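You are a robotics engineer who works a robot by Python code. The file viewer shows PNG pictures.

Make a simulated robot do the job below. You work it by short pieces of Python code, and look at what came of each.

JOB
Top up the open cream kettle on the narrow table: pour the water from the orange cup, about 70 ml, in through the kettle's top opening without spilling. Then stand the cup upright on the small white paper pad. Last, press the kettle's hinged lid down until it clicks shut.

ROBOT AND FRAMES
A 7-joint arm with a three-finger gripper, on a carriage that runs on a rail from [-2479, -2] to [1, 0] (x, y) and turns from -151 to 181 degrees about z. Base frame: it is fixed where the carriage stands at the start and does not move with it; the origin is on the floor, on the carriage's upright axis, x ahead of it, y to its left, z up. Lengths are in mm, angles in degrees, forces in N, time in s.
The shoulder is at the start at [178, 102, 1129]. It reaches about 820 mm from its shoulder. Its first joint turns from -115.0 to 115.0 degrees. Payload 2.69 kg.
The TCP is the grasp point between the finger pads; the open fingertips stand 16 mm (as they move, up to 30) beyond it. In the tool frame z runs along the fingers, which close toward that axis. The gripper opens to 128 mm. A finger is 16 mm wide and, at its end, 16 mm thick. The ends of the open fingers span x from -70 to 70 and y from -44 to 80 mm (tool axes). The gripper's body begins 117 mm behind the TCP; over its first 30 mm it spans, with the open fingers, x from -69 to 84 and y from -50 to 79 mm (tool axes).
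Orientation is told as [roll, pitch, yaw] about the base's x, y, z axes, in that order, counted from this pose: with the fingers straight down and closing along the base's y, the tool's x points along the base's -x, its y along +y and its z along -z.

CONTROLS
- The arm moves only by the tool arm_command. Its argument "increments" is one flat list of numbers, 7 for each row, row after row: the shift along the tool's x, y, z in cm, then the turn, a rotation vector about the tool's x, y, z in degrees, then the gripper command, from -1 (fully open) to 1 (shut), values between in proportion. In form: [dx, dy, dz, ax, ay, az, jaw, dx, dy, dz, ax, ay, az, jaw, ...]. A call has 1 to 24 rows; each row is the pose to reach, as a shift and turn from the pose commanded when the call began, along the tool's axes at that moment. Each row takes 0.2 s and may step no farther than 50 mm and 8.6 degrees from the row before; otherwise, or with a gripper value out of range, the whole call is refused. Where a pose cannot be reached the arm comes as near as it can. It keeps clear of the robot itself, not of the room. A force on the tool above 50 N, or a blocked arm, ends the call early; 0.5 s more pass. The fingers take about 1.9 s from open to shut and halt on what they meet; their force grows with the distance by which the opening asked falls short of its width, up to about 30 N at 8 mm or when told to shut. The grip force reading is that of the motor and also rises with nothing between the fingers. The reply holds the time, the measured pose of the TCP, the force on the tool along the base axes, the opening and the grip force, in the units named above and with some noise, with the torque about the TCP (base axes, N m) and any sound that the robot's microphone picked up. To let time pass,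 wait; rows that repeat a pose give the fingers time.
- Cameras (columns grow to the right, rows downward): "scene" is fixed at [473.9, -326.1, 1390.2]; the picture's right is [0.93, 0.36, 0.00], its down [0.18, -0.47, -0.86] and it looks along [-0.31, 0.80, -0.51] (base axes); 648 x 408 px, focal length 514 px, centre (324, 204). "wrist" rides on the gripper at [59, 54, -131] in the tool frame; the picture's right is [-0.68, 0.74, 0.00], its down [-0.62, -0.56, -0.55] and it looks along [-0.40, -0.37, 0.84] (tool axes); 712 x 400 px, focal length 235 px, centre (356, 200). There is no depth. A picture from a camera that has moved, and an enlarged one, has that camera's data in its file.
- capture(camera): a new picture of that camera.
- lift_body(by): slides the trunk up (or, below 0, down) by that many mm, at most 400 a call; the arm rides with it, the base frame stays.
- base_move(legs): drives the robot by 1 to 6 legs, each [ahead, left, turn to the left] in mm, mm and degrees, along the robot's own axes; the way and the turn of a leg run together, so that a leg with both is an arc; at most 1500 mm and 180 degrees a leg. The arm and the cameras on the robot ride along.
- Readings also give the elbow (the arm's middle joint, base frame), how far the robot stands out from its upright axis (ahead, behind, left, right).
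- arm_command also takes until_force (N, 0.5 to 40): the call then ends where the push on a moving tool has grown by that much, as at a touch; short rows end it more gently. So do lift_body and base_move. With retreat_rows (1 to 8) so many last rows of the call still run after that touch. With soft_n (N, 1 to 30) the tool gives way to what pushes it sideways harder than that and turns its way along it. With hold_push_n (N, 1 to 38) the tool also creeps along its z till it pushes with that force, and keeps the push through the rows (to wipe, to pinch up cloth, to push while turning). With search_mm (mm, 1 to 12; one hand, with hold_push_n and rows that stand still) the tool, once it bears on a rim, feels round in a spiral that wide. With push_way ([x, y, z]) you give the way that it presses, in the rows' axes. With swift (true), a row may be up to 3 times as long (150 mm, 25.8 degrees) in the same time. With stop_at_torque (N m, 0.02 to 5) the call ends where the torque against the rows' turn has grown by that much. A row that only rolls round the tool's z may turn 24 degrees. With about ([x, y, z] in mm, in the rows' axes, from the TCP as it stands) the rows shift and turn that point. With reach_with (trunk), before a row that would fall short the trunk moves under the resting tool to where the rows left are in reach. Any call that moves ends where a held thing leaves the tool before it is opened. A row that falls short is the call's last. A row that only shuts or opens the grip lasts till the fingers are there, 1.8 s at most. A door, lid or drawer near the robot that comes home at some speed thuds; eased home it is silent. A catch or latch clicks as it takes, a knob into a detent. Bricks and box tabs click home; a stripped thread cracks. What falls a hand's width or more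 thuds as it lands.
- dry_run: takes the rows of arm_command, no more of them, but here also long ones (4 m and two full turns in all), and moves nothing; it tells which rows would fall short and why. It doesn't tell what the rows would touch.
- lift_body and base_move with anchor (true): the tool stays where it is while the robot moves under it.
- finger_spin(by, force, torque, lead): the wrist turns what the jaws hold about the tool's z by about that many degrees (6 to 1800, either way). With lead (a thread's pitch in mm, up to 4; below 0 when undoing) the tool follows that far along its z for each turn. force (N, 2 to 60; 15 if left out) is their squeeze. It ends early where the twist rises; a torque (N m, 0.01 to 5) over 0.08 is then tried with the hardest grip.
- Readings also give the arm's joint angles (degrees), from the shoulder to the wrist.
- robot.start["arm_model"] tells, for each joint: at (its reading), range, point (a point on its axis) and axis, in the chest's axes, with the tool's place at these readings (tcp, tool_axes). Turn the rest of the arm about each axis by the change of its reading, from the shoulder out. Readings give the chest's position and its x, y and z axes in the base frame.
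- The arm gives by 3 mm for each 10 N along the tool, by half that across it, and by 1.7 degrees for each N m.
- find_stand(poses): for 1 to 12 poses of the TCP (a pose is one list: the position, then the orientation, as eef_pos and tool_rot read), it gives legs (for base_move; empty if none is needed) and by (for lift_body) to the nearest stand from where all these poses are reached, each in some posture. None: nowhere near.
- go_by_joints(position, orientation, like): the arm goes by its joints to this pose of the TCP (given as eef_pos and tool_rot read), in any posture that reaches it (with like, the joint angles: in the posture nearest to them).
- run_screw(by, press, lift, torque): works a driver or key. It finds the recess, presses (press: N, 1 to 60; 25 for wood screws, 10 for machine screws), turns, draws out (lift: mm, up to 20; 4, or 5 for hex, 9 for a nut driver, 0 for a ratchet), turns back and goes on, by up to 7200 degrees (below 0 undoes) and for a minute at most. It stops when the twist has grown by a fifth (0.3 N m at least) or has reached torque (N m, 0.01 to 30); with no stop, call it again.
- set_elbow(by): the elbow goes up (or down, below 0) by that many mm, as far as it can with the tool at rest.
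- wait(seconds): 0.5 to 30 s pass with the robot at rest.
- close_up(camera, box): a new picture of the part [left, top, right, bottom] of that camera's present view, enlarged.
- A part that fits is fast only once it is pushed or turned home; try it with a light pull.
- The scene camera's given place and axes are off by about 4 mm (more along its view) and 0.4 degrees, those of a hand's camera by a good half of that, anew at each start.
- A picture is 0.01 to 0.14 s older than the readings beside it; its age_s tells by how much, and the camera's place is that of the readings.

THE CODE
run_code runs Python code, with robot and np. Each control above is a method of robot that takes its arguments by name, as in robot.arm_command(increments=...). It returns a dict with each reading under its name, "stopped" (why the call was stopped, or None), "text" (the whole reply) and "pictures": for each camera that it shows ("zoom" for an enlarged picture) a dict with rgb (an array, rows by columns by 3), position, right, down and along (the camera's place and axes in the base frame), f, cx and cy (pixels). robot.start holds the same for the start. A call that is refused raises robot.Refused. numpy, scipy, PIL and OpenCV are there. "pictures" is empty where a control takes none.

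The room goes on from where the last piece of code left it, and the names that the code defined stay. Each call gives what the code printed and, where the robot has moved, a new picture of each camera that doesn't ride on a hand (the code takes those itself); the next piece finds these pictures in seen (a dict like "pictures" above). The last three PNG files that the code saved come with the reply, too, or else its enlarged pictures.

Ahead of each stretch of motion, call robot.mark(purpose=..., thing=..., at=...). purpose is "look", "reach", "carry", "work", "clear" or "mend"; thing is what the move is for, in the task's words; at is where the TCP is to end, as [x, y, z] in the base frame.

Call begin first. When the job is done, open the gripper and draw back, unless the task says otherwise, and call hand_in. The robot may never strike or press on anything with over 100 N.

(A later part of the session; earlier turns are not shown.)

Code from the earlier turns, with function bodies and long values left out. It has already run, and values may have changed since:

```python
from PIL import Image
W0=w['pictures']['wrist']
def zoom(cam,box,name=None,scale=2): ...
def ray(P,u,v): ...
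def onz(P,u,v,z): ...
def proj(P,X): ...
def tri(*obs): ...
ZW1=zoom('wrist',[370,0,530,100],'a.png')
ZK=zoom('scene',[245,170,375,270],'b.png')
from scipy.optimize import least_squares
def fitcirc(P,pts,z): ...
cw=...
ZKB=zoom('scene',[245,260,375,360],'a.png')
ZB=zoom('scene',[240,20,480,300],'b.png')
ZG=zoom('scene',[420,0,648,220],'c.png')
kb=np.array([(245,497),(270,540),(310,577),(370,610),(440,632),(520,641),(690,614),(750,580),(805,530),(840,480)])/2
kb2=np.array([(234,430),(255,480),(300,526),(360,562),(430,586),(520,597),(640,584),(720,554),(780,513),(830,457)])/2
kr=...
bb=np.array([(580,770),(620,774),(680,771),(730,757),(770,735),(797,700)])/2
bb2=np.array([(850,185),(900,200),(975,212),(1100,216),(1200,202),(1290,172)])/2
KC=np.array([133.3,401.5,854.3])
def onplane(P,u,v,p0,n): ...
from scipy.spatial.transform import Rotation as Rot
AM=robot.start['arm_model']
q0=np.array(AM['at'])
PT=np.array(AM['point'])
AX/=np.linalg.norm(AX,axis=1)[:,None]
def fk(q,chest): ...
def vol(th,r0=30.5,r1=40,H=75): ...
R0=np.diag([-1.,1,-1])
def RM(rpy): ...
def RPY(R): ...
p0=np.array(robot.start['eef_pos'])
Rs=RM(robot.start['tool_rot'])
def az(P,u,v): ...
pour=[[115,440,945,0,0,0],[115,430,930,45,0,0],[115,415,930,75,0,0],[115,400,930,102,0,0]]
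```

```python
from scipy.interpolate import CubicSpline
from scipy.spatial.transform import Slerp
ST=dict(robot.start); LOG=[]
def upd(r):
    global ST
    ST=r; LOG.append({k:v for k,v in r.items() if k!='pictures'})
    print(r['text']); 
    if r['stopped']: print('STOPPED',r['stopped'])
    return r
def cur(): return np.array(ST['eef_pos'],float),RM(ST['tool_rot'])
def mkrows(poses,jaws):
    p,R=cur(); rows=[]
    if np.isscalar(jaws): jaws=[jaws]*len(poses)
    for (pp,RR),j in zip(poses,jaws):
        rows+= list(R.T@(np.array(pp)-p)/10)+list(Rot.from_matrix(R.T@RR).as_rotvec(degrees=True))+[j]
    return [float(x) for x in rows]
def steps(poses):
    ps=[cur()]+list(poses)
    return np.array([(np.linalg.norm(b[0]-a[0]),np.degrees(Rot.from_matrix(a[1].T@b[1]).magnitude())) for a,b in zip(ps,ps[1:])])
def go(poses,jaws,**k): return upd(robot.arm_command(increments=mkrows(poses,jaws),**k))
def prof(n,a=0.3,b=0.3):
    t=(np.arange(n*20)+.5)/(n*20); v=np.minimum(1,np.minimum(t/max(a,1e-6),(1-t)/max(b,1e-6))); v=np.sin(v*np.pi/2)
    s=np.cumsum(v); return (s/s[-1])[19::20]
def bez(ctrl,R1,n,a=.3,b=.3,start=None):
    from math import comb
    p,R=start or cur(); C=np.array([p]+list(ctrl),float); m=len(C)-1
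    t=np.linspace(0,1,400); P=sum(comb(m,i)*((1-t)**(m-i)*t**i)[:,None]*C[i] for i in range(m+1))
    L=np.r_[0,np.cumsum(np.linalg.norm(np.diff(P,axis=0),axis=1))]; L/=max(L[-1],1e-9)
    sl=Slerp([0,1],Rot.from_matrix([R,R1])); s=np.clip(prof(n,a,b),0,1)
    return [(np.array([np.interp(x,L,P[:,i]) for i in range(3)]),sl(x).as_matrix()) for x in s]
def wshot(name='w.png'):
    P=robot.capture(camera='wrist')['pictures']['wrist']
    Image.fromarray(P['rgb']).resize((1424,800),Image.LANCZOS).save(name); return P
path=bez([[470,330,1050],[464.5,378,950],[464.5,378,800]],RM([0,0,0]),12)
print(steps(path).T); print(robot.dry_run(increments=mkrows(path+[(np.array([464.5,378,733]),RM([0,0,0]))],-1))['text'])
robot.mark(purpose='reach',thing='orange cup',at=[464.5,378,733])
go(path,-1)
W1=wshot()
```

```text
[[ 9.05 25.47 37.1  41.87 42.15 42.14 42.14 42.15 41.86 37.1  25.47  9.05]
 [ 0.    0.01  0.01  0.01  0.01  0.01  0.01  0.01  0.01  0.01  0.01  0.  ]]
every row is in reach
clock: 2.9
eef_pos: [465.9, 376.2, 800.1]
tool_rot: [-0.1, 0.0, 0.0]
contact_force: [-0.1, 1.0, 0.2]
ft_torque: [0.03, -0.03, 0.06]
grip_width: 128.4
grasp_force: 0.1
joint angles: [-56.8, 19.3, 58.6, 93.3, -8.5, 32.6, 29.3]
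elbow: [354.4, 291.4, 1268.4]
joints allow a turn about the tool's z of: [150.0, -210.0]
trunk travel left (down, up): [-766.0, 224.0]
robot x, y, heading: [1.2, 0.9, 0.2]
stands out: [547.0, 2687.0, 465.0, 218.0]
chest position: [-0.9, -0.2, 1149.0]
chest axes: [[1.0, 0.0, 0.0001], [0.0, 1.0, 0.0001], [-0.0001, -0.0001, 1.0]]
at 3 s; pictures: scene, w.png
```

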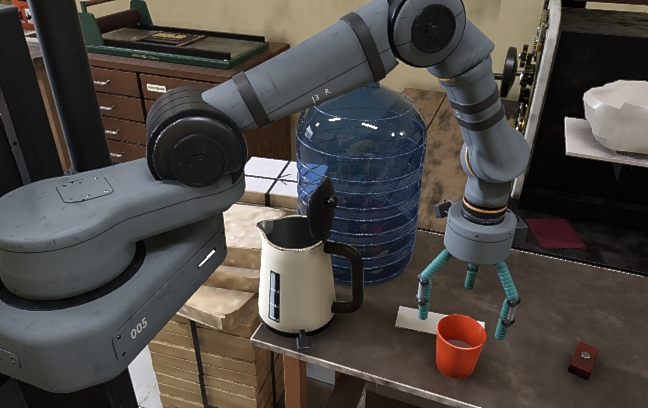

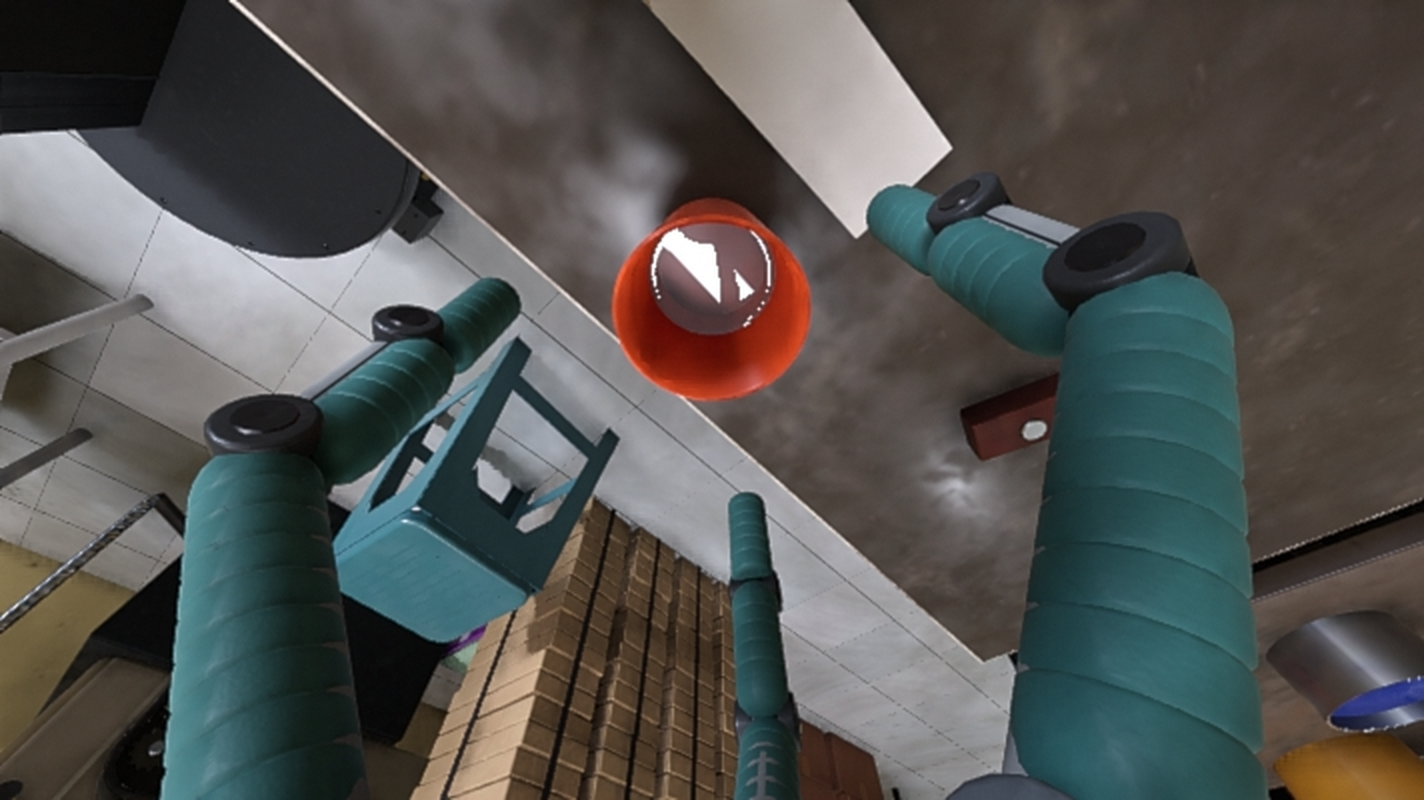

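```python
import cv2
ZW2=zoom('wrist',[290,85,425,210],'a.png')
def redmask(P):
    a=P['rgb'].astype(float); return ((a[...,0]>2.2*a[...,1])&(a[...,0]>2.5*a[...,2])&(a[...,0]>60)).astype(np.uint8)
c=max(cv2.findContours(redmask(ZW2),cv2.RETR_EXTERNAL,cv2.CHAIN_APPROX_NONE)[0],key=len)[:,0,:]+.5
vcut=proj(ZW2,onz(W1,640/2,252/2,740))[0,1]
c2=c[c[:,1]>vcut]
for z in range(730,756,4): print(z,fitcirc(ZW2,c2[::5],z),fitcirc(ZW1,cw,z))
print('button',tri((ZW1,1070/2,640/2),(W1,1034/2,431/2)))
print('pad c',tri((ZW1,674/2,128/2),(W1,857/2,237/2)))
for p in [(857,237),(952,149),(650,0),(848,0)]: print(onz(W1,p[0]/2,p[1]/2,663))
ZP=zoom('scene',[388,290,498,385],'b.png')
ZWP=zoom('wrist',[310,0,490,125],'c.png')
```

```text
a.png (400, 712, 3) 750.7 351.2 368.0
730 (array([469.72, 371.99]), np.float64(44.549677782308194), np.float64(0.10276421193098947)) (array([465.35, 379.61]), np.float64(43.424281559798935), np.float64(0.22961112436965395))
734 (array([468.44, 373.17]), np.float64(43.65420687211428), np.float64(0.10069859963085642)) (array([465.03, 378.83]), np.float64(43.10574657678545), np.float64(0.22792683224153246))
738 (array([467.15, 374.34]), np.float64(42.7587359619237), np.float64(0.09863298733071565)) (array([464.71, 378.06]), np.float64(42.78721159376544), np.float64(0.22624254011339545))
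742 (array([465.87, 375.52]), np.float64(41.86326505173005), np.float64(0.09656737503057886)) (array([464.39, 377.28]), np.float64(42.468676610756916), np.float64(0.22455824798525723))
746 (array([464.58, 376.69]), np.float64(40.96779414153669), np.float64(0.09450176273043681)) (array([464.07, 376.51]), np.float64(42.150141627740126), np.float64(0.22287395585711292))
750 (array([463.3 , 377.87]), np.float64(40.07232323134545), np.float64(0.09243615043030394)) (array([463.75, 375.74]), np.float64(41.83160664472843), np.float64(0.22118966372897383))
754 (array([462.01, 379.05]), np.float64(39.17685232115351), np.float64(0.09037053813016269)) (array([463.43, 374.96]), np.float64(41.51307166171285), np.float64(0.21950537160084288))
button (array([679.11, 459.44, 689.84]), [np.float64(0.28672579774650575), np.float64(0.28672579774634593)])
pad c (array([508.34, 443.72, 667.14]), [np.float64(0.013542983657979629), np.float64(0.01354298365782042)])
[509.98 443.94 663.  ]
[505.63 502.83 663.  ]
[363.56 433.12 663.  ]
[421.83 496.48 663.  ]
b.png (408, 648, 3) 2206.8 -187.1 -369.3
c.png (400, 712, 3) 750.7 215.2 640.0
at 3 s; pictures: a.png, b.png, c.png
```

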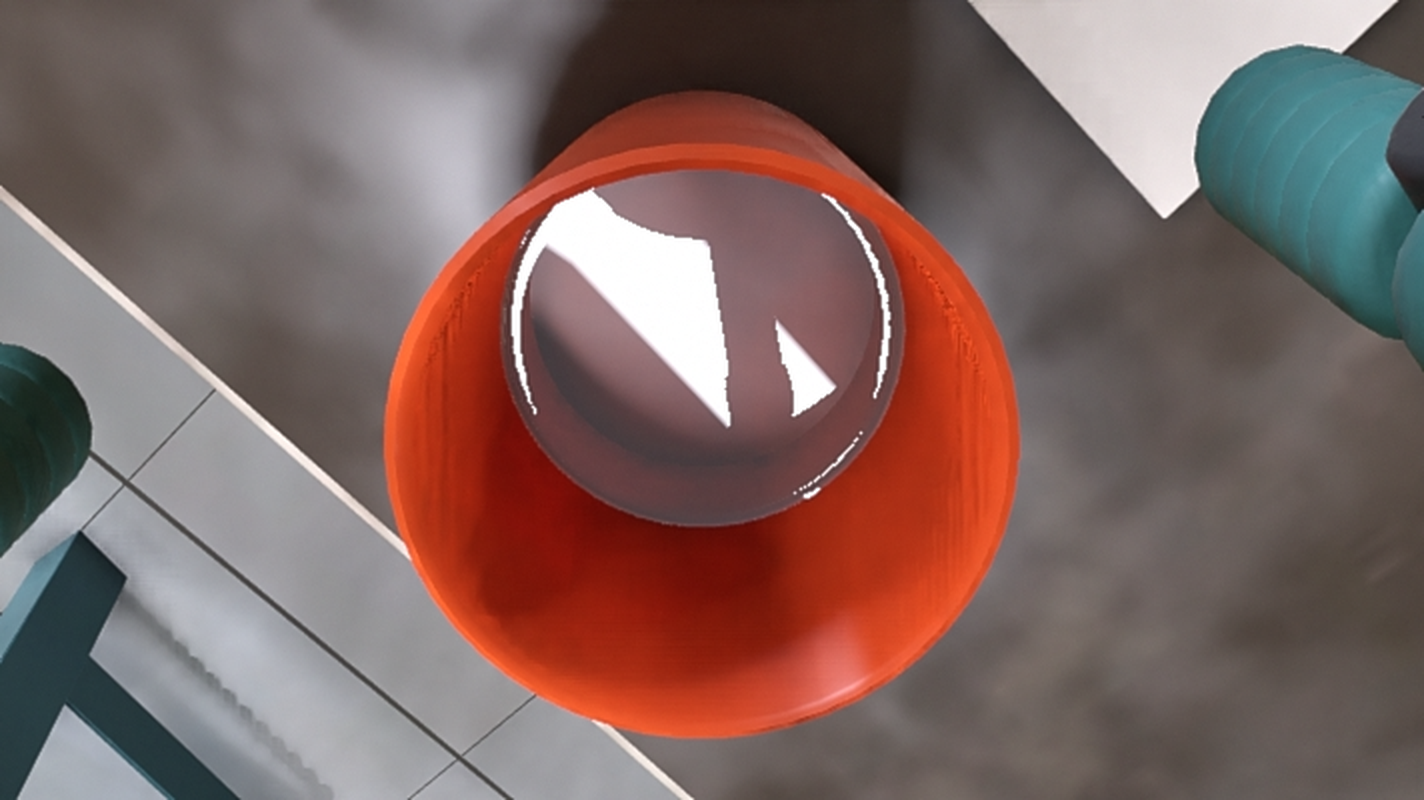

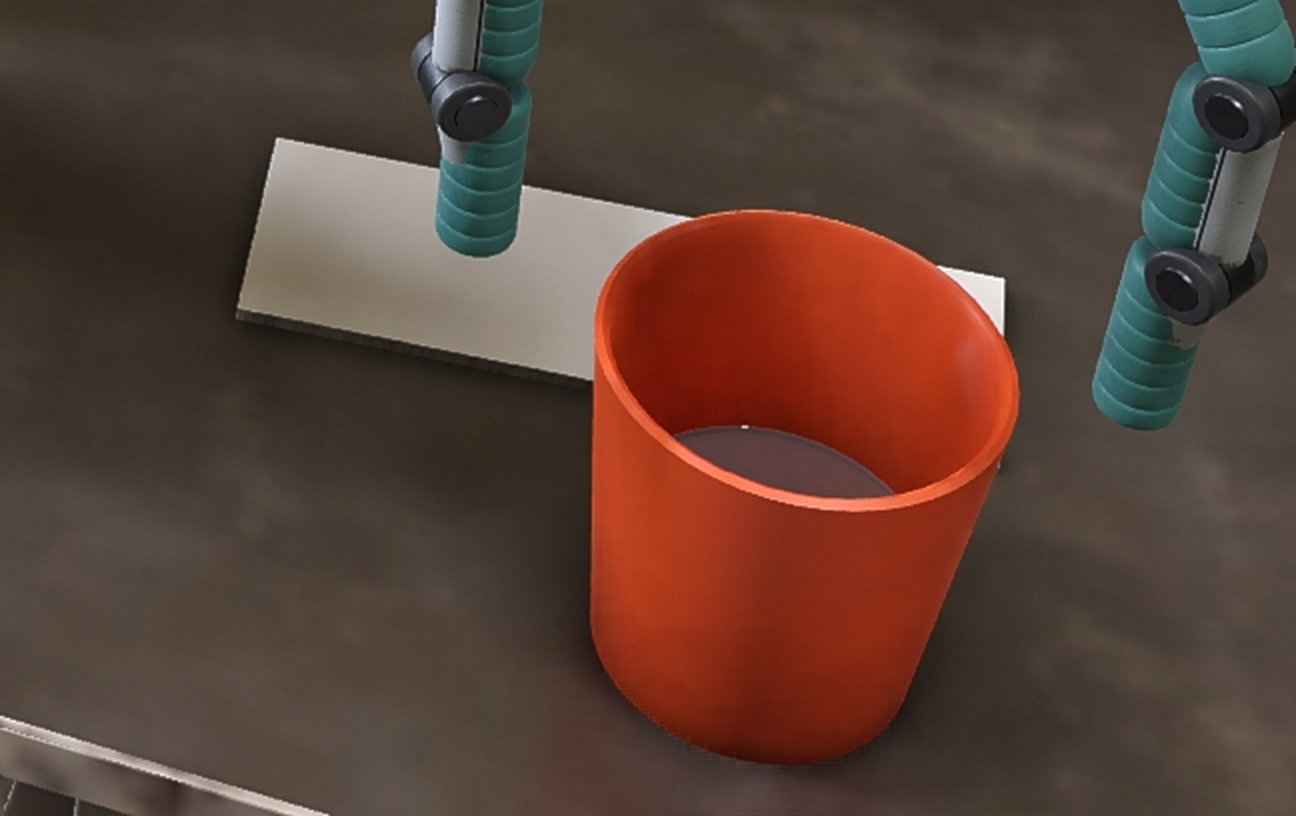

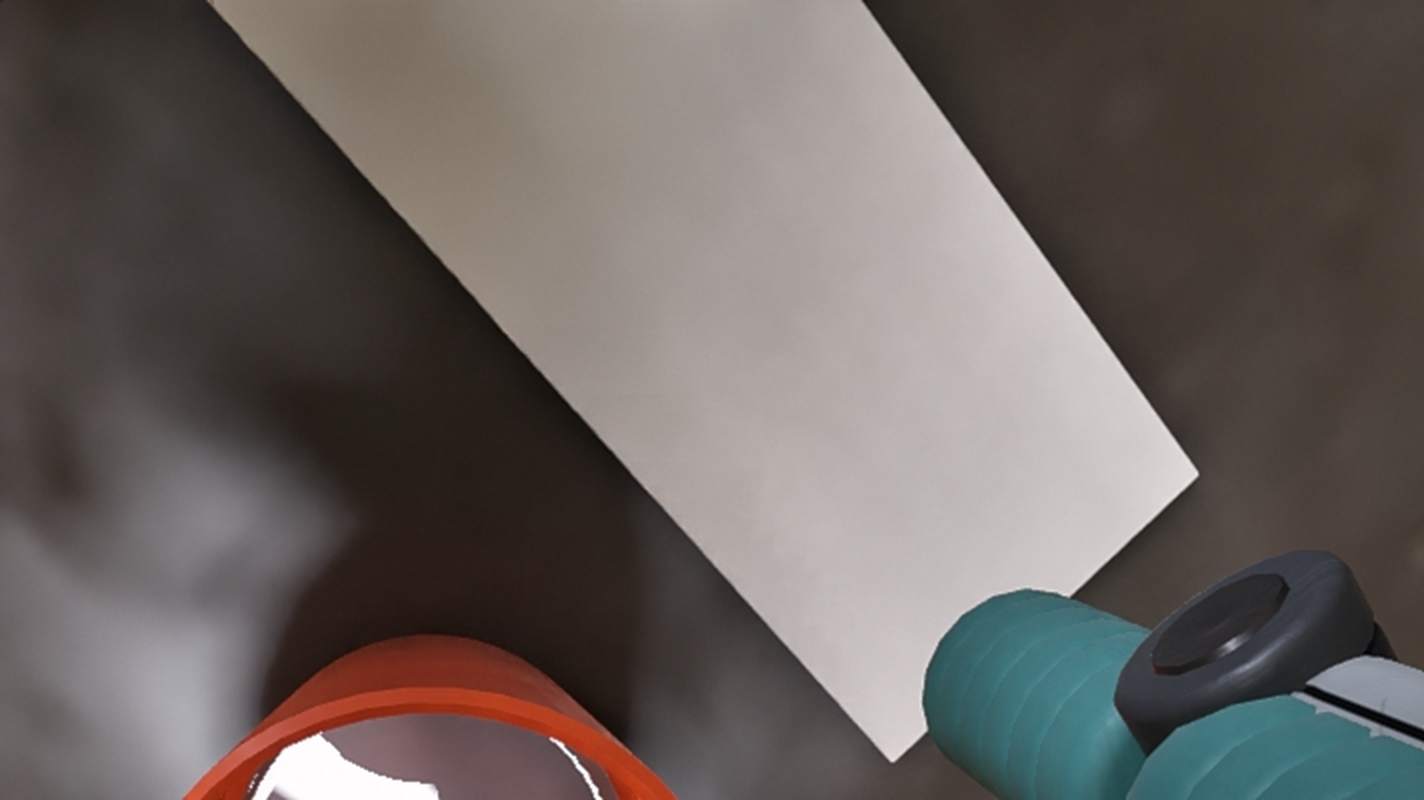

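```python
robot.mark(purpose='reach',thing='orange cup',at=[466,376,740])
path=bez([[466,376,740]],RM([0,0,0]),4)
JH=1-76/64
r=go(path+[path[-1]]*2,[-1,-.9,-.78,-.65,JH,JH])
W2=wshot()
ZC=zoom('scene',[400,270,540,390],'a.png')
```

```text
clock: 5.6
eef_pos: [463.6, 377.1, 739.0]
tool_rot: [0.2, 0.2, 0.0]
contact_force: [0.7, -1.7, -0.2]
mean force: [0.04, 0.04, -0.1]
ft_torque: [-0.01, -0.05, 0.01]
grip_width: 81.2
grasp_force: 16.9
joint angles: [-56.2, 18.6, 68.6, 88.6, -6.3, 26.5, 30.4]
elbow: [368.9, 299.5, 1221.6]
joints allow a turn about the tool's z of: [150.0, -210.0]
trunk travel left (down, up): [-766.0, 224.0]
robot x, y, heading: [1.2, 0.9, 0.2]
stands out: [536.0, 2687.0, 455.0, 218.0]
chest position: [-0.8, -0.2, 1149.0]
chest axes: [[1.0, 0.0, 0.0], [0.0, 1.0, 0.0], [0.0, 0.0, 1.0]]
a.png (408, 648, 3) 1747.1 -172.4 -224.4
at 6 s; pictures: scene, w.png, a.png
```

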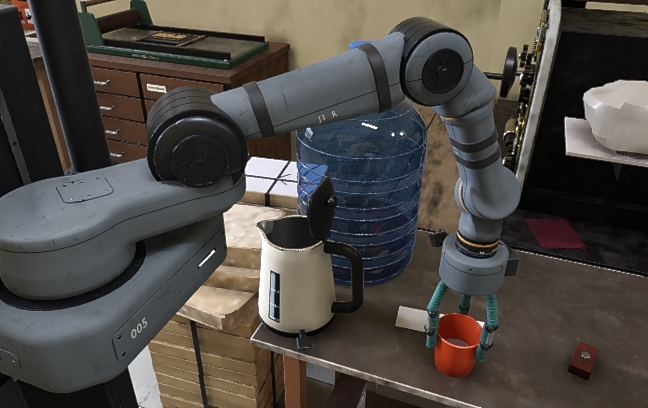

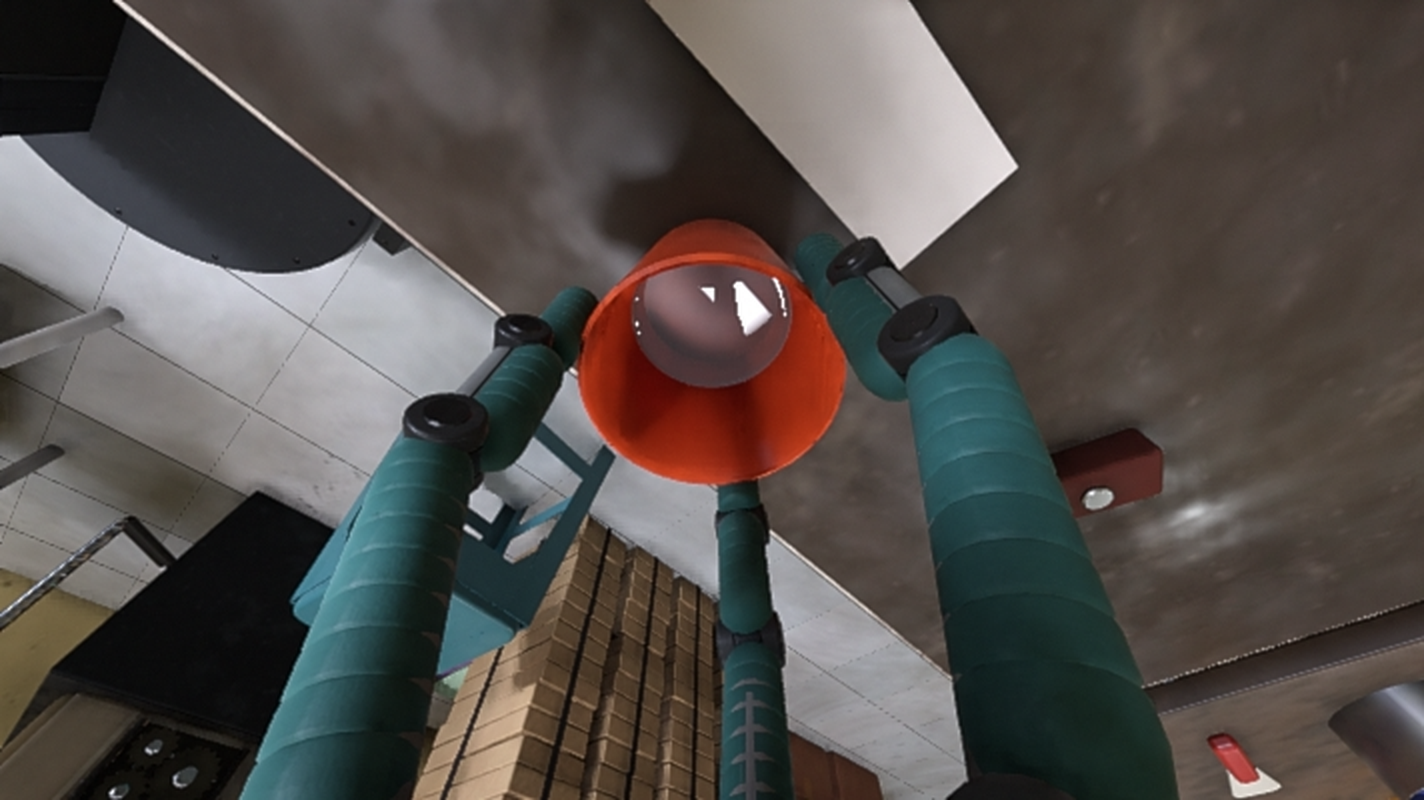

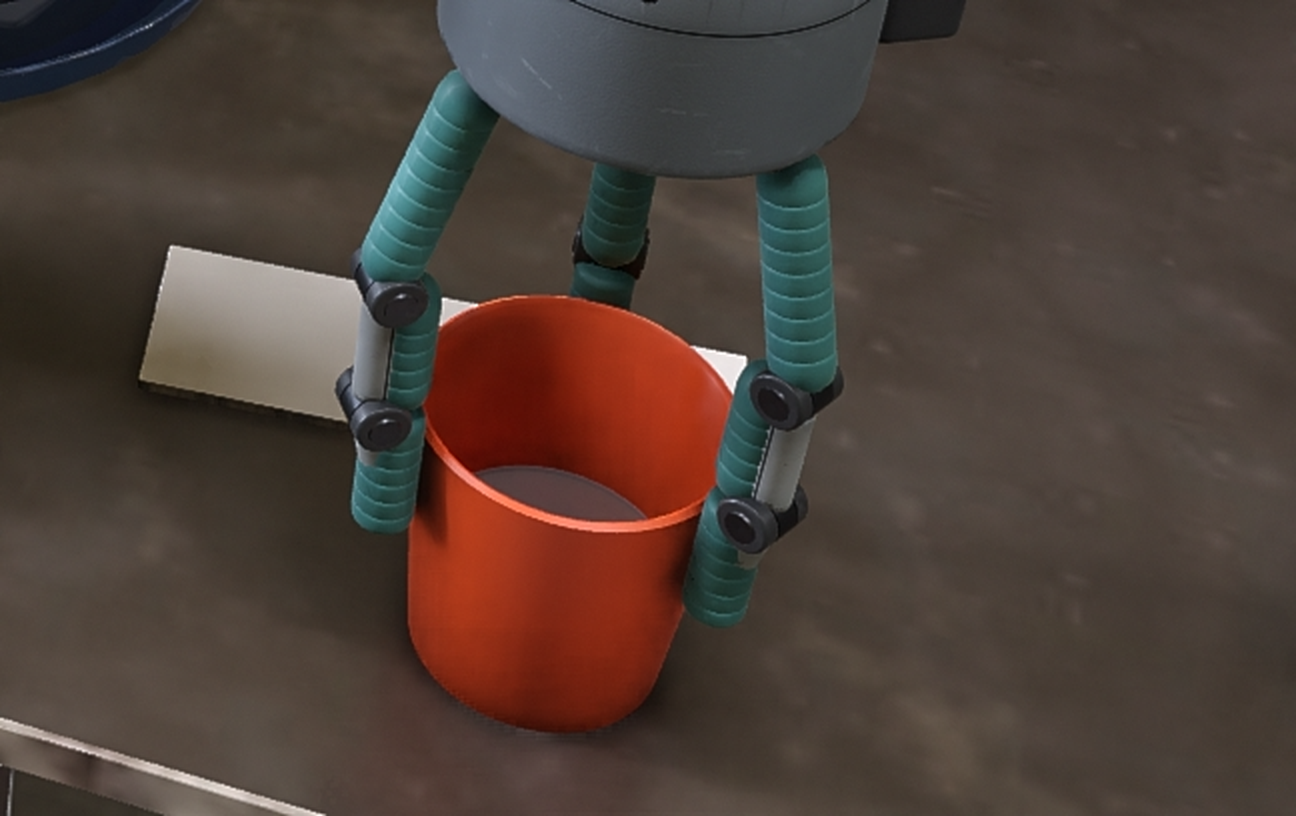

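```python
def ik(p,R,qi,chest,j2=19):
    def f(q):
        pp,RR,_=fk(q,chest); return np.r_[pp-p,Rot.from_matrix(RR@R.T).as_rotvec(degrees=True)*5,(q[1]-j2)*.05]
    s=least_squares(f,qi); return s.x,np.linalg.norm(s.fun[:6])
LIP=np.array([0,-41.5,-4.])
def pourpose(lip,tilt,yaw=0):
    R=RM([tilt,0,yaw]); return (np.array(lip,float)-R@LIP,R)
for bx in (-260,-330,-400):
  for yaw in (0,):
    q=np.array(ST['joint angles']); ch=np.array([bx,0,1149.]); print(bx,yaw)
    for t in (0,20,40,55,70,85,100,105):
        p,R=pourpose([120,400,895],t,yaw); q,e=ik(p,R,q,ch); print('  ',t,q.round(0),round(e,1),fk(q,ch)[2][3].round(0))
# hand + cup as spheres (tool frame)
def handpts():
    P=[];nm=[]
    for a in np.radians(np.arange(0,360,10)):
        for s in np.linspace(0,1,12):
            r=41.8-9*s; P.append([r*np.cos(a),r*np.sin(a),-4+83*s,0]);nm.append('cup')
        for z in (-117,-140,-170,-200): P.append([50*np.cos(a),50*np.sin(a),z,0]);nm.append('body')
    for a in np.radians([90,210,330]):
        for (r0,z0),(r1,z1),rad in [((49,22),(49,-50),8),((56,-11),(57,-53),13),((57,-53),(38,-118),9)]:
            for s in np.linspace(0,1,10):
                r=r0+(r1-r0)*s; P.append([r*np.cos(a),r*np.sin(a),z0+(z1-z0)*s,rad]);nm.append('f%d'%round(np.degrees(a)))
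    P.append([62,57,-138,25]);nm.append('cam');P.append([-58,0,-145,20]);nm.append('blk')
    return np.array(P),np.array(nm)
HP,HN=handpts()
K=dict(c=np.array([139.5,402.,857.]),r=59.,lidx=186.); B=dict(c=np.array([187,646.]),r=139)
def clear(p,R):
    X=HP[:,:3]@R.T+p; rad=HP[:,3]; out={}
    rho=np.linalg.norm(X[:,:2]-K['c'][:2],axis=1)
    d=np.hypot(rho-K['r'],np.maximum(X[:,2]-K['c'][2],0))-2.5-rad; out['rim']=(round(d.min()),HN[d.argmin()])
    yz=np.hypot(np.maximum(abs(X[:,1]-K['c'][1]-3)-58,0),np.maximum(X[:,2]-988,0))
    dx=np.maximum(np.maximum(K['lidx']-X[:,0],X[:,0]-K['lidx']-30),0)
    d=np.hypot(yz,dx)-rad; out['lid']=(round(d.min()),HN[d.argmin()])
    d=np.linalg.norm(X[:,:2]-B['c'],axis=1)-B['r']-rad; out['bottle']=(round(d.min()),HN[d.argmin()])
    return {k:(a,str(b)) for k,(a,b) in out.items()}
for yaw in (-10,-5,0,5):
  for lip in ([115,398,895],[120,402,895]):
    print(yaw,lip)
    for t in (30,45,56,70,85,102): print('   ',t,clear(*pourpose(lip,t,yaw)))
```

```text
-260 0
   0 [-68.  19.  44.  98. -11.  44.  37.] 0.0 [   7.  313. 1333.]
   20 [-60.  19.  34. 121.  49.  21. -16.] 0.0 [  23.  261. 1366.]
   40 [-50.  19.  36. 138. 103.  43. -92.] 0.0 [  68.  223. 1361.]
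   55 [ -43.   19.   46.  144.  100.   70. -120.] 0.0 [ 126.  201. 1323.]
   70 [ -37.   19.   62.  143.   86.   94. -142.] 0.0 [ 183.  175. 1255.]
   85 [ -32.   19.   78.  135.   67.  114. -159.] 0.0 [ 213.  151. 1176.]
   100 [ -31.   19.   92.  120.   46.  133. -172.] 0.0 [ 214.  141. 1103.]
   105 [ -31.   19.   97.  115.   38.  141. -177.] 0.0 [ 209.  142. 1081.]
-330 0
   0 [-63.  19.  51.  82. -15.  55.  29.] 0.0 [ -21.  308. 1304.]
   20 [-55.  19.  40. 107.  31.  30.  -6.] 0.0 [  -7.  253. 1345.]
   40 [-46.  19.  40. 123.  85.  41. -73.] 0.0 [  29.  208. 1346.]
   55 [ -39.   19.   47.  129.   91.   63. -103.] 0.0 [  72.  180. 1318.]
   70 [ -34.   19.   60.  128.   82.   86. -123.] 0.0 [ 117.  154. 1264.]
   85 [ -30.   19.   74.  121.   68.  107. -139.] 0.0 [ 146.  134. 1195.]
   100 [ -29.   19.   88.  108.   51.  128. -152.] 0.0 [ 151.  127. 1122.]
   105 [ -29.   19.   93.  102.   44.  137. -157.] 0.0 [ 147.  128. 1098.]
-400 0
   0 [-58.  19.  61.  59. -19.  70.  20.] 0.0 [ -50.  303. 1258.]
   20 [-51.  19.  48.  88.  18.  42.  -2.] 0.0 [ -38.  247. 1313.]
   40 [-42.  19.  47. 105.  65.  43. -55.] 0.0 [ -11.  198. 1321.]
   55 [-36.  19.  52. 111.  78.  60. -85.] 0.0 [  22.  167. 1300.]
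   70 [ -32.   19.   62.  111.   77.   81. -105.] 0.0 [  57.  141. 1255.]
   85 [ -28.   19.   74.  104.   68.  102. -121.] 0.0 [  80.  122. 1193.]
   100 [ -28.   19.   89.   91.   55.  124. -133.] 0.0 [  84.  116. 1121.]
   105 [ -28.   19.   94.   85.   51.  132. -137.] 0.0 [  80.  117. 1096.]
-10 [115, 398, 895]
    30 {'rim': (-2, 'cup'), 'lid': (9, 'f210'), 'bottle': (14, 'cup')}
    45 {'rim': (-2, 'cup'), 'lid': (9, 'f210'), 'bottle': (9, 'cup')}
    56 {'rim': (1, 'cup'), 'lid': (10, 'f210'), 'bottle': (9, 'cup')}
    70 {'rim': (19, 'cup'), 'lid': (11, 'f210'), 'bottle': (16, 'cup')}
    85 {'rim': (36, 'cup'), 'lid': (11, 'f210'), 'bottle': (29, 'cup')}
    102 {'rim': (25, 'f210'), 'lid': (12, 'f210'), 'bottle': (40, 'cup')}
-10 [120, 402, 895]
    30 {'rim': (-1, 'cup'), 'lid': (4, 'f210'), 'bottle': (9, 'cup')}
    45 {'rim': (-2, 'cup'), 'lid': (4, 'f210'), 'bottle': (3, 'cup')}
    56 {'rim': (3, 'cup'), 'lid': (5, 'f210'), 'bottle': (4, 'cup')}
    70 {'rim': (20, 'cup'), 'lid': (6, 'f210'), 'bottle': (11, 'cup')}
    85 {'rim': (36, 'cup'), 'lid': (6, 'f210'), 'bottle': (24, 'cup')}
    102 {'rim': (25, 'f210'), 'lid': (7, 'f210'), 'bottle': (34, 'cup')}
-5 [115, 398, 895]
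    30 {'rim': (-2, 'cup'), 'lid': (9, 'f210'), 'bottle': (15, 'cup')}
    45 {'rim': (-2, 'cup'), 'lid': (9, 'f210'), 'bottle': (10, 'cup')}
    56 {'rim': (3, 'cup'), 'lid': (10, 'f210'), 'bottle': (10, 'cup')}
    70 {'rim': (20, 'cup'), 'lid': (10, 'f210'), 'bottle': (16, 'cup')}
    85 {'rim': (36, 'cup'), 'lid': (10, 'f210'), 'bottle': (28, 'cup')}
    102 {'rim': (25, 'f210'), 'lid': (11, 'f210'), 'bottle': (39, 'cup')}
-5 [120, 402, 895]
    30 {'rim': (-2, 'cup'), 'lid': (4, 'f210'), 'bottle': (10, 'cup')}
    45 {'rim': (-2, 'cup'), 'lid': (4, 'f210'), 'bottle': (4, 'cup')}
    56 {'rim': (4, 'cup'), 'lid': (5, 'f210'), 'bottle': (5, 'cup')}
    70 {'rim': (20, 'cup'), 'lid': (5, 'f210'), 'bottle': (11, 'cup')}
    85 {'rim': (37, 'cup'), 'lid': (5, 'f210'), 'bottle': (23, 'cup')}
    102 {'rim': (25, 'f210'), 'lid': (6, 'f210'), 'bottle': (34, 'cup')}
0 [115, 398, 895]
    30 {'rim': (-2, 'cup'), 'lid': (9, 'f210'), 'bottle': (17, 'cup')}
    45 {'rim': (-2, 'cup'), 'lid': (9, 'f210'), 'bottle': (12, 'cup')}
    56 {'rim': (4, 'cup'), 'lid': (9, 'f210'), 'bottle': (12, 'cup')}
    70 {'rim': (20, 'cup'), 'lid': (9, 'f210'), 'bottle': (17, 'cup')}
    85 {'rim': (37, 'cup'), 'lid': (9, 'f210'), 'bottle': (27, 'cup')}
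    102 {'rim': (25, 'f210'), 'lid': (9, 'f210'), 'bottle': (38, 'cup')}
0 [120, 402, 895]
    30 {'rim': (-2, 'cup'), 'lid': (4, 'f210'), 'bottle': (12, 'cup')}
    45 {'rim': (-2, 'cup'), 'lid': (4, 'f210'), 'bottle': (6, 'cup')}
    56 {'rim': (5, 'cup'), 'lid': (4, 'f210'), 'bottle': (6, 'cup')}
    70 {'rim': (21, 'cup'), 'lid': (4, 'f210'), 'bottle': (11, 'cup')}
    85 {'rim': (36, 'cup'), 'lid': (4, 'f210'), 'bottle': (22, 'cup')}
    102 {'rim': (25, 'f210'), 'lid': (4, 'f210'), 'bottle': (33, 'cup')}
5 [115, 398, 895]
    30 {'rim': (-2, 'cup'), 'lid': (8, 'f210'), 'bottle': (20, 'cup')}
    45 {'rim': (-2, 'cup'), 'lid': (7, 'f210'), 'bottle': (14, 'cup')}
    56 {'rim': (4, 'cup'), 'lid': (6, 'f210'), 'bottle': (14, 'cup')}
    70 {'rim': (21, 'cup'), 'lid': (5, 'f210'), 'bottle': (18, 'cup')}
    85 {'rim': (36, 'cup'), 'lid': (5, 'f210'), 'bottle': (27, 'cup')}
    102 {'rim': (25, 'f210'), 'lid': (4, 'f210'), 'bottle': (38, 'cup')}
5 [120, 402, 895]
    30 {'rim': (-2, 'cup'), 'lid': (3, 'f210'), 'bottle': (14, 'cup')}
    45 {'rim': (-2, 'cup'), 'lid': (2, 'f210'), 'bottle': (8, 'cup')}
    56 {'rim': (5, 'cup'), 'lid': (1, 'f210'), 'bottle': (8, 'cup')}
    70 {'rim': (21, 'cup'), 'lid': (0, 'f210'), 'bottle': (13, 'cup')}
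    85 {'rim': (36, 'cup'), 'lid': (0, 'f210'), 'bottle': (21, 'cup')}
    102 {'rim': (25, 'f210'), 'lid': (-1, 'f210'), 'bottle': (33, 'cup')}
at 6 s; pictures: none, as the robot has not moved
```

```python
JH=1-72/64
path=bez([[464,377,860],[472,330,950],[480,255,990]],RM([0,0,0]),12,.4,.35)
print(steps(path).T); print(robot.dry_run(increments=mkrows(path,JH))['text'])
print([clear(np.array([x,255,990.]),RM([0,0,0])) for x in (250,200,150,110)])
robot.mark(purpose='carry',thing='orange cup',at=[110,255,990])
r=go(path,JH)
if not r['stopped'] and r['grip_width']>78:
    r=upd(robot.base_move(legs=[[-370,0,0]]))
W3=wshot()
ZK2=zoom('scene',[235,150,395,280],'a.png')
```

```text
[[ 5.46 15.79 24.45 30.51 33.34 33.64 33.63 33.62 32.29 26.9  17.8   6.22]
 [ 0.01  0.02  0.02  0.03  0.03  0.03  0.03  0.03  0.03  0.03  0.02  0.01]]
every row is in reach
[{'rim': (104, 'cup'), 'lid': (38, 'f90'), 'bottle': (170, 'cam')}, {'rim': (84, 'cup'), 'lid': (25, 'f90'), 'bottle': (174, 'cam')}, {'rim': (75, 'cup'), 'lid': (40, 'f90'), 'bottle': (184, 'f90')}, {'rim': (77, 'cup'), 'lid': (72, 'f90'), 'bottle': (191, 'f90')}]
clock: 8.5
eef_pos: [481.0, 255.9, 991.7]
tool_rot: [-0.1, -0.1, -0.1]
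contact_force: [-0.2, 0.0, -0.5]
ft_torque: [-0.01, 0.04, -0.01]
grip_width: 80.9
grasp_force: 28.8
joint angles: [-48.7, 25.2, 23.8, 107.4, -15.3, 57.0, 8.4]
elbow: [299.5, 175.5, 1394.9]
joints allow a turn about the tool's z of: [170.0, -190.0]
trunk travel left (down, up): [-766.0, 224.0]
robot x, y, heading: [1.2, 0.9, 0.2]
stands out: [551.0, 2687.0, 335.0, 219.0]
chest position: [-0.7, 0.0, 1149.3]
chest axes: [[1.0, 0.0, -0.0002], [0.0, 1.0, -0.0001], [0.0002, 0.0001, 1.0]]
clock: 10.9
eef_pos: [103.7, 261.3, 990.2]
tool_rot: [-0.1, 0.0, 0.7]
contact_force: [0.7, 0.1, -1.7]
ft_torque: [0.0, 0.08, 0.0]
grip_width: 80.9
grasp_force: 28.7
joint angles: [-48.6, 25.2, 23.8, 107.4, -15.3, 56.9, 8.3]
elbow: [-76.5, 179.1, 1398.1]
trunk travel left (down, up): [-766.0, 224.0]
robot x, y, heading: [-376.1, -2.2, 0.6]
stands out: [588.0, 2314.0, 334.0, 218.0]
chest position: [-374.8, 0.7, 1148.0]
chest axes: [[0.9999, 0.0111, -0.001], [-0.0111, 0.9999, -0.0002], [0.001, 0.0002, 1.0]]
a.png (408, 648, 3) 1612.7 352.2 169.5
at 11 s; pictures: scene, w.png, a.png
```

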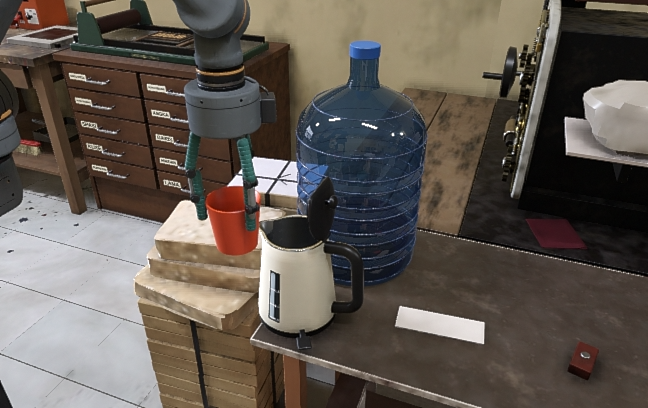

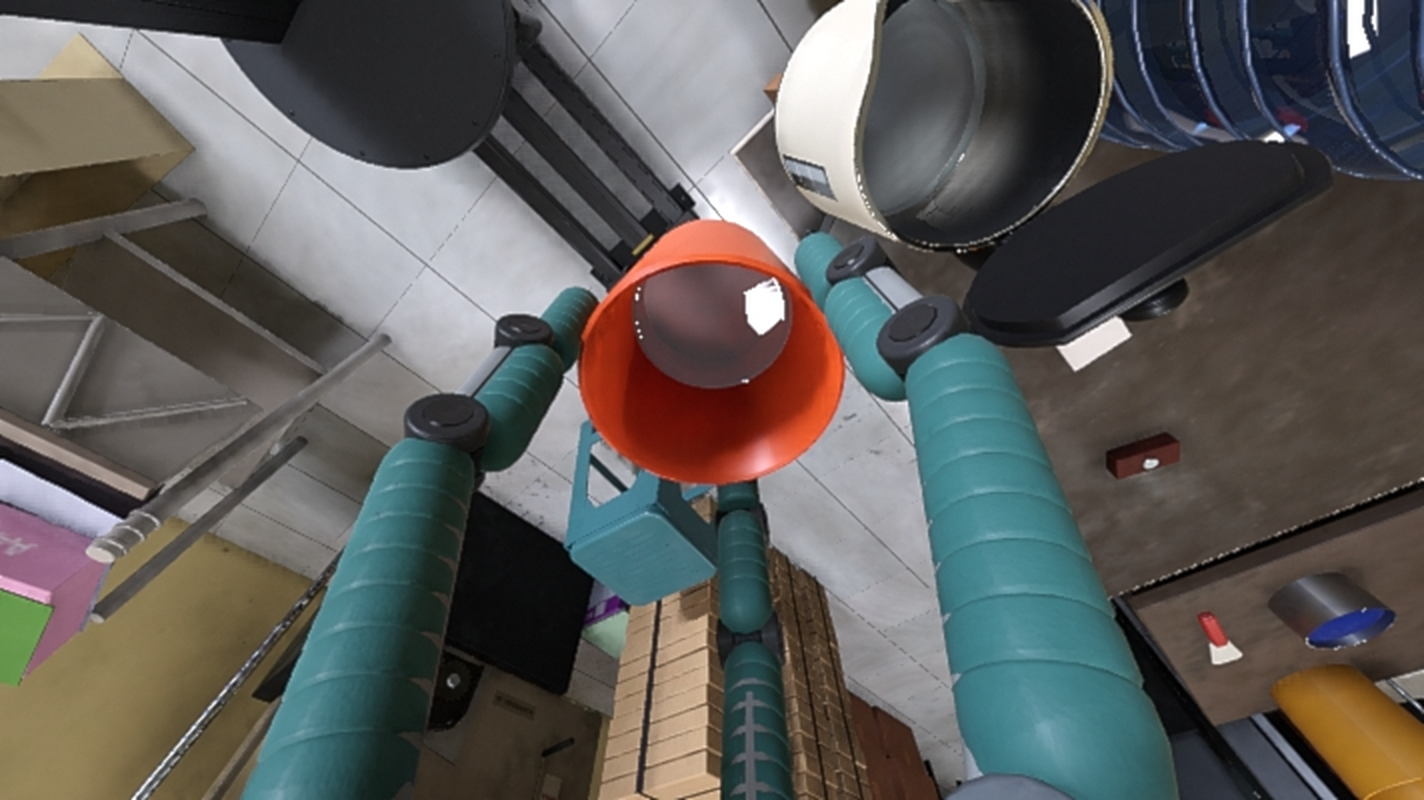

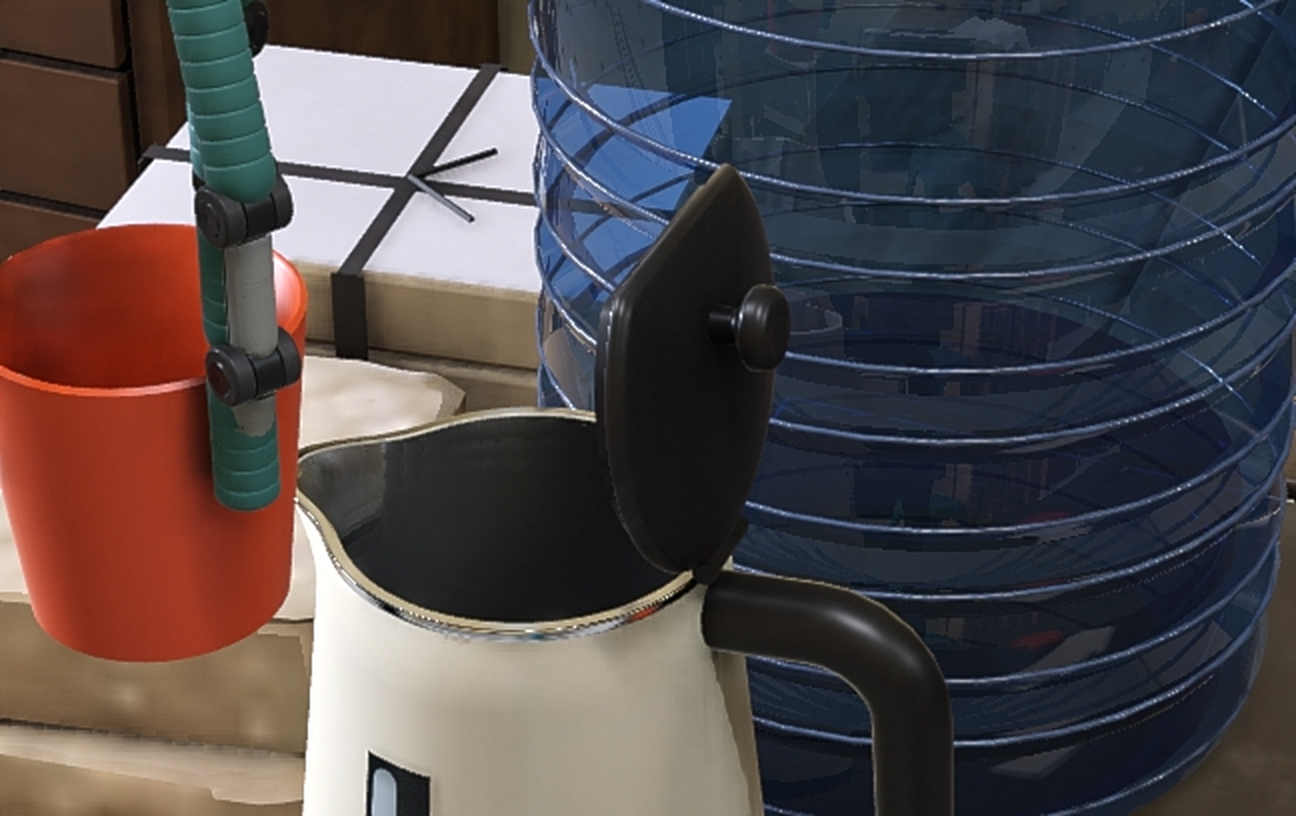

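```python
P3,R3=cur()
ZW3=zoom('wrist',[370,0,690,180],'a.png')
ZC3=zoom('scene',[180,160,290,262],'b.png')
ZW3c=zoom('wrist',[270,100,440,250],'c.png')
ZP3=zoom('scene',[388,295,498,355])
print(W3['position'],ZW3['position'])
```

```text
a.png (400, 712, 3) 521.3 -30.7 444.4
b.png (408, 648, 3) 2055.4 680.0 176.0
c.png (400, 712, 3) 625.6 358.7 266.7
None (408, 648, 3) 3027.0 -377.0 -508.8
[  43.   315.  1119.6] [  43.   315.  1119.6]
at 11 s; pictures: a.png, b.png, c.png
```

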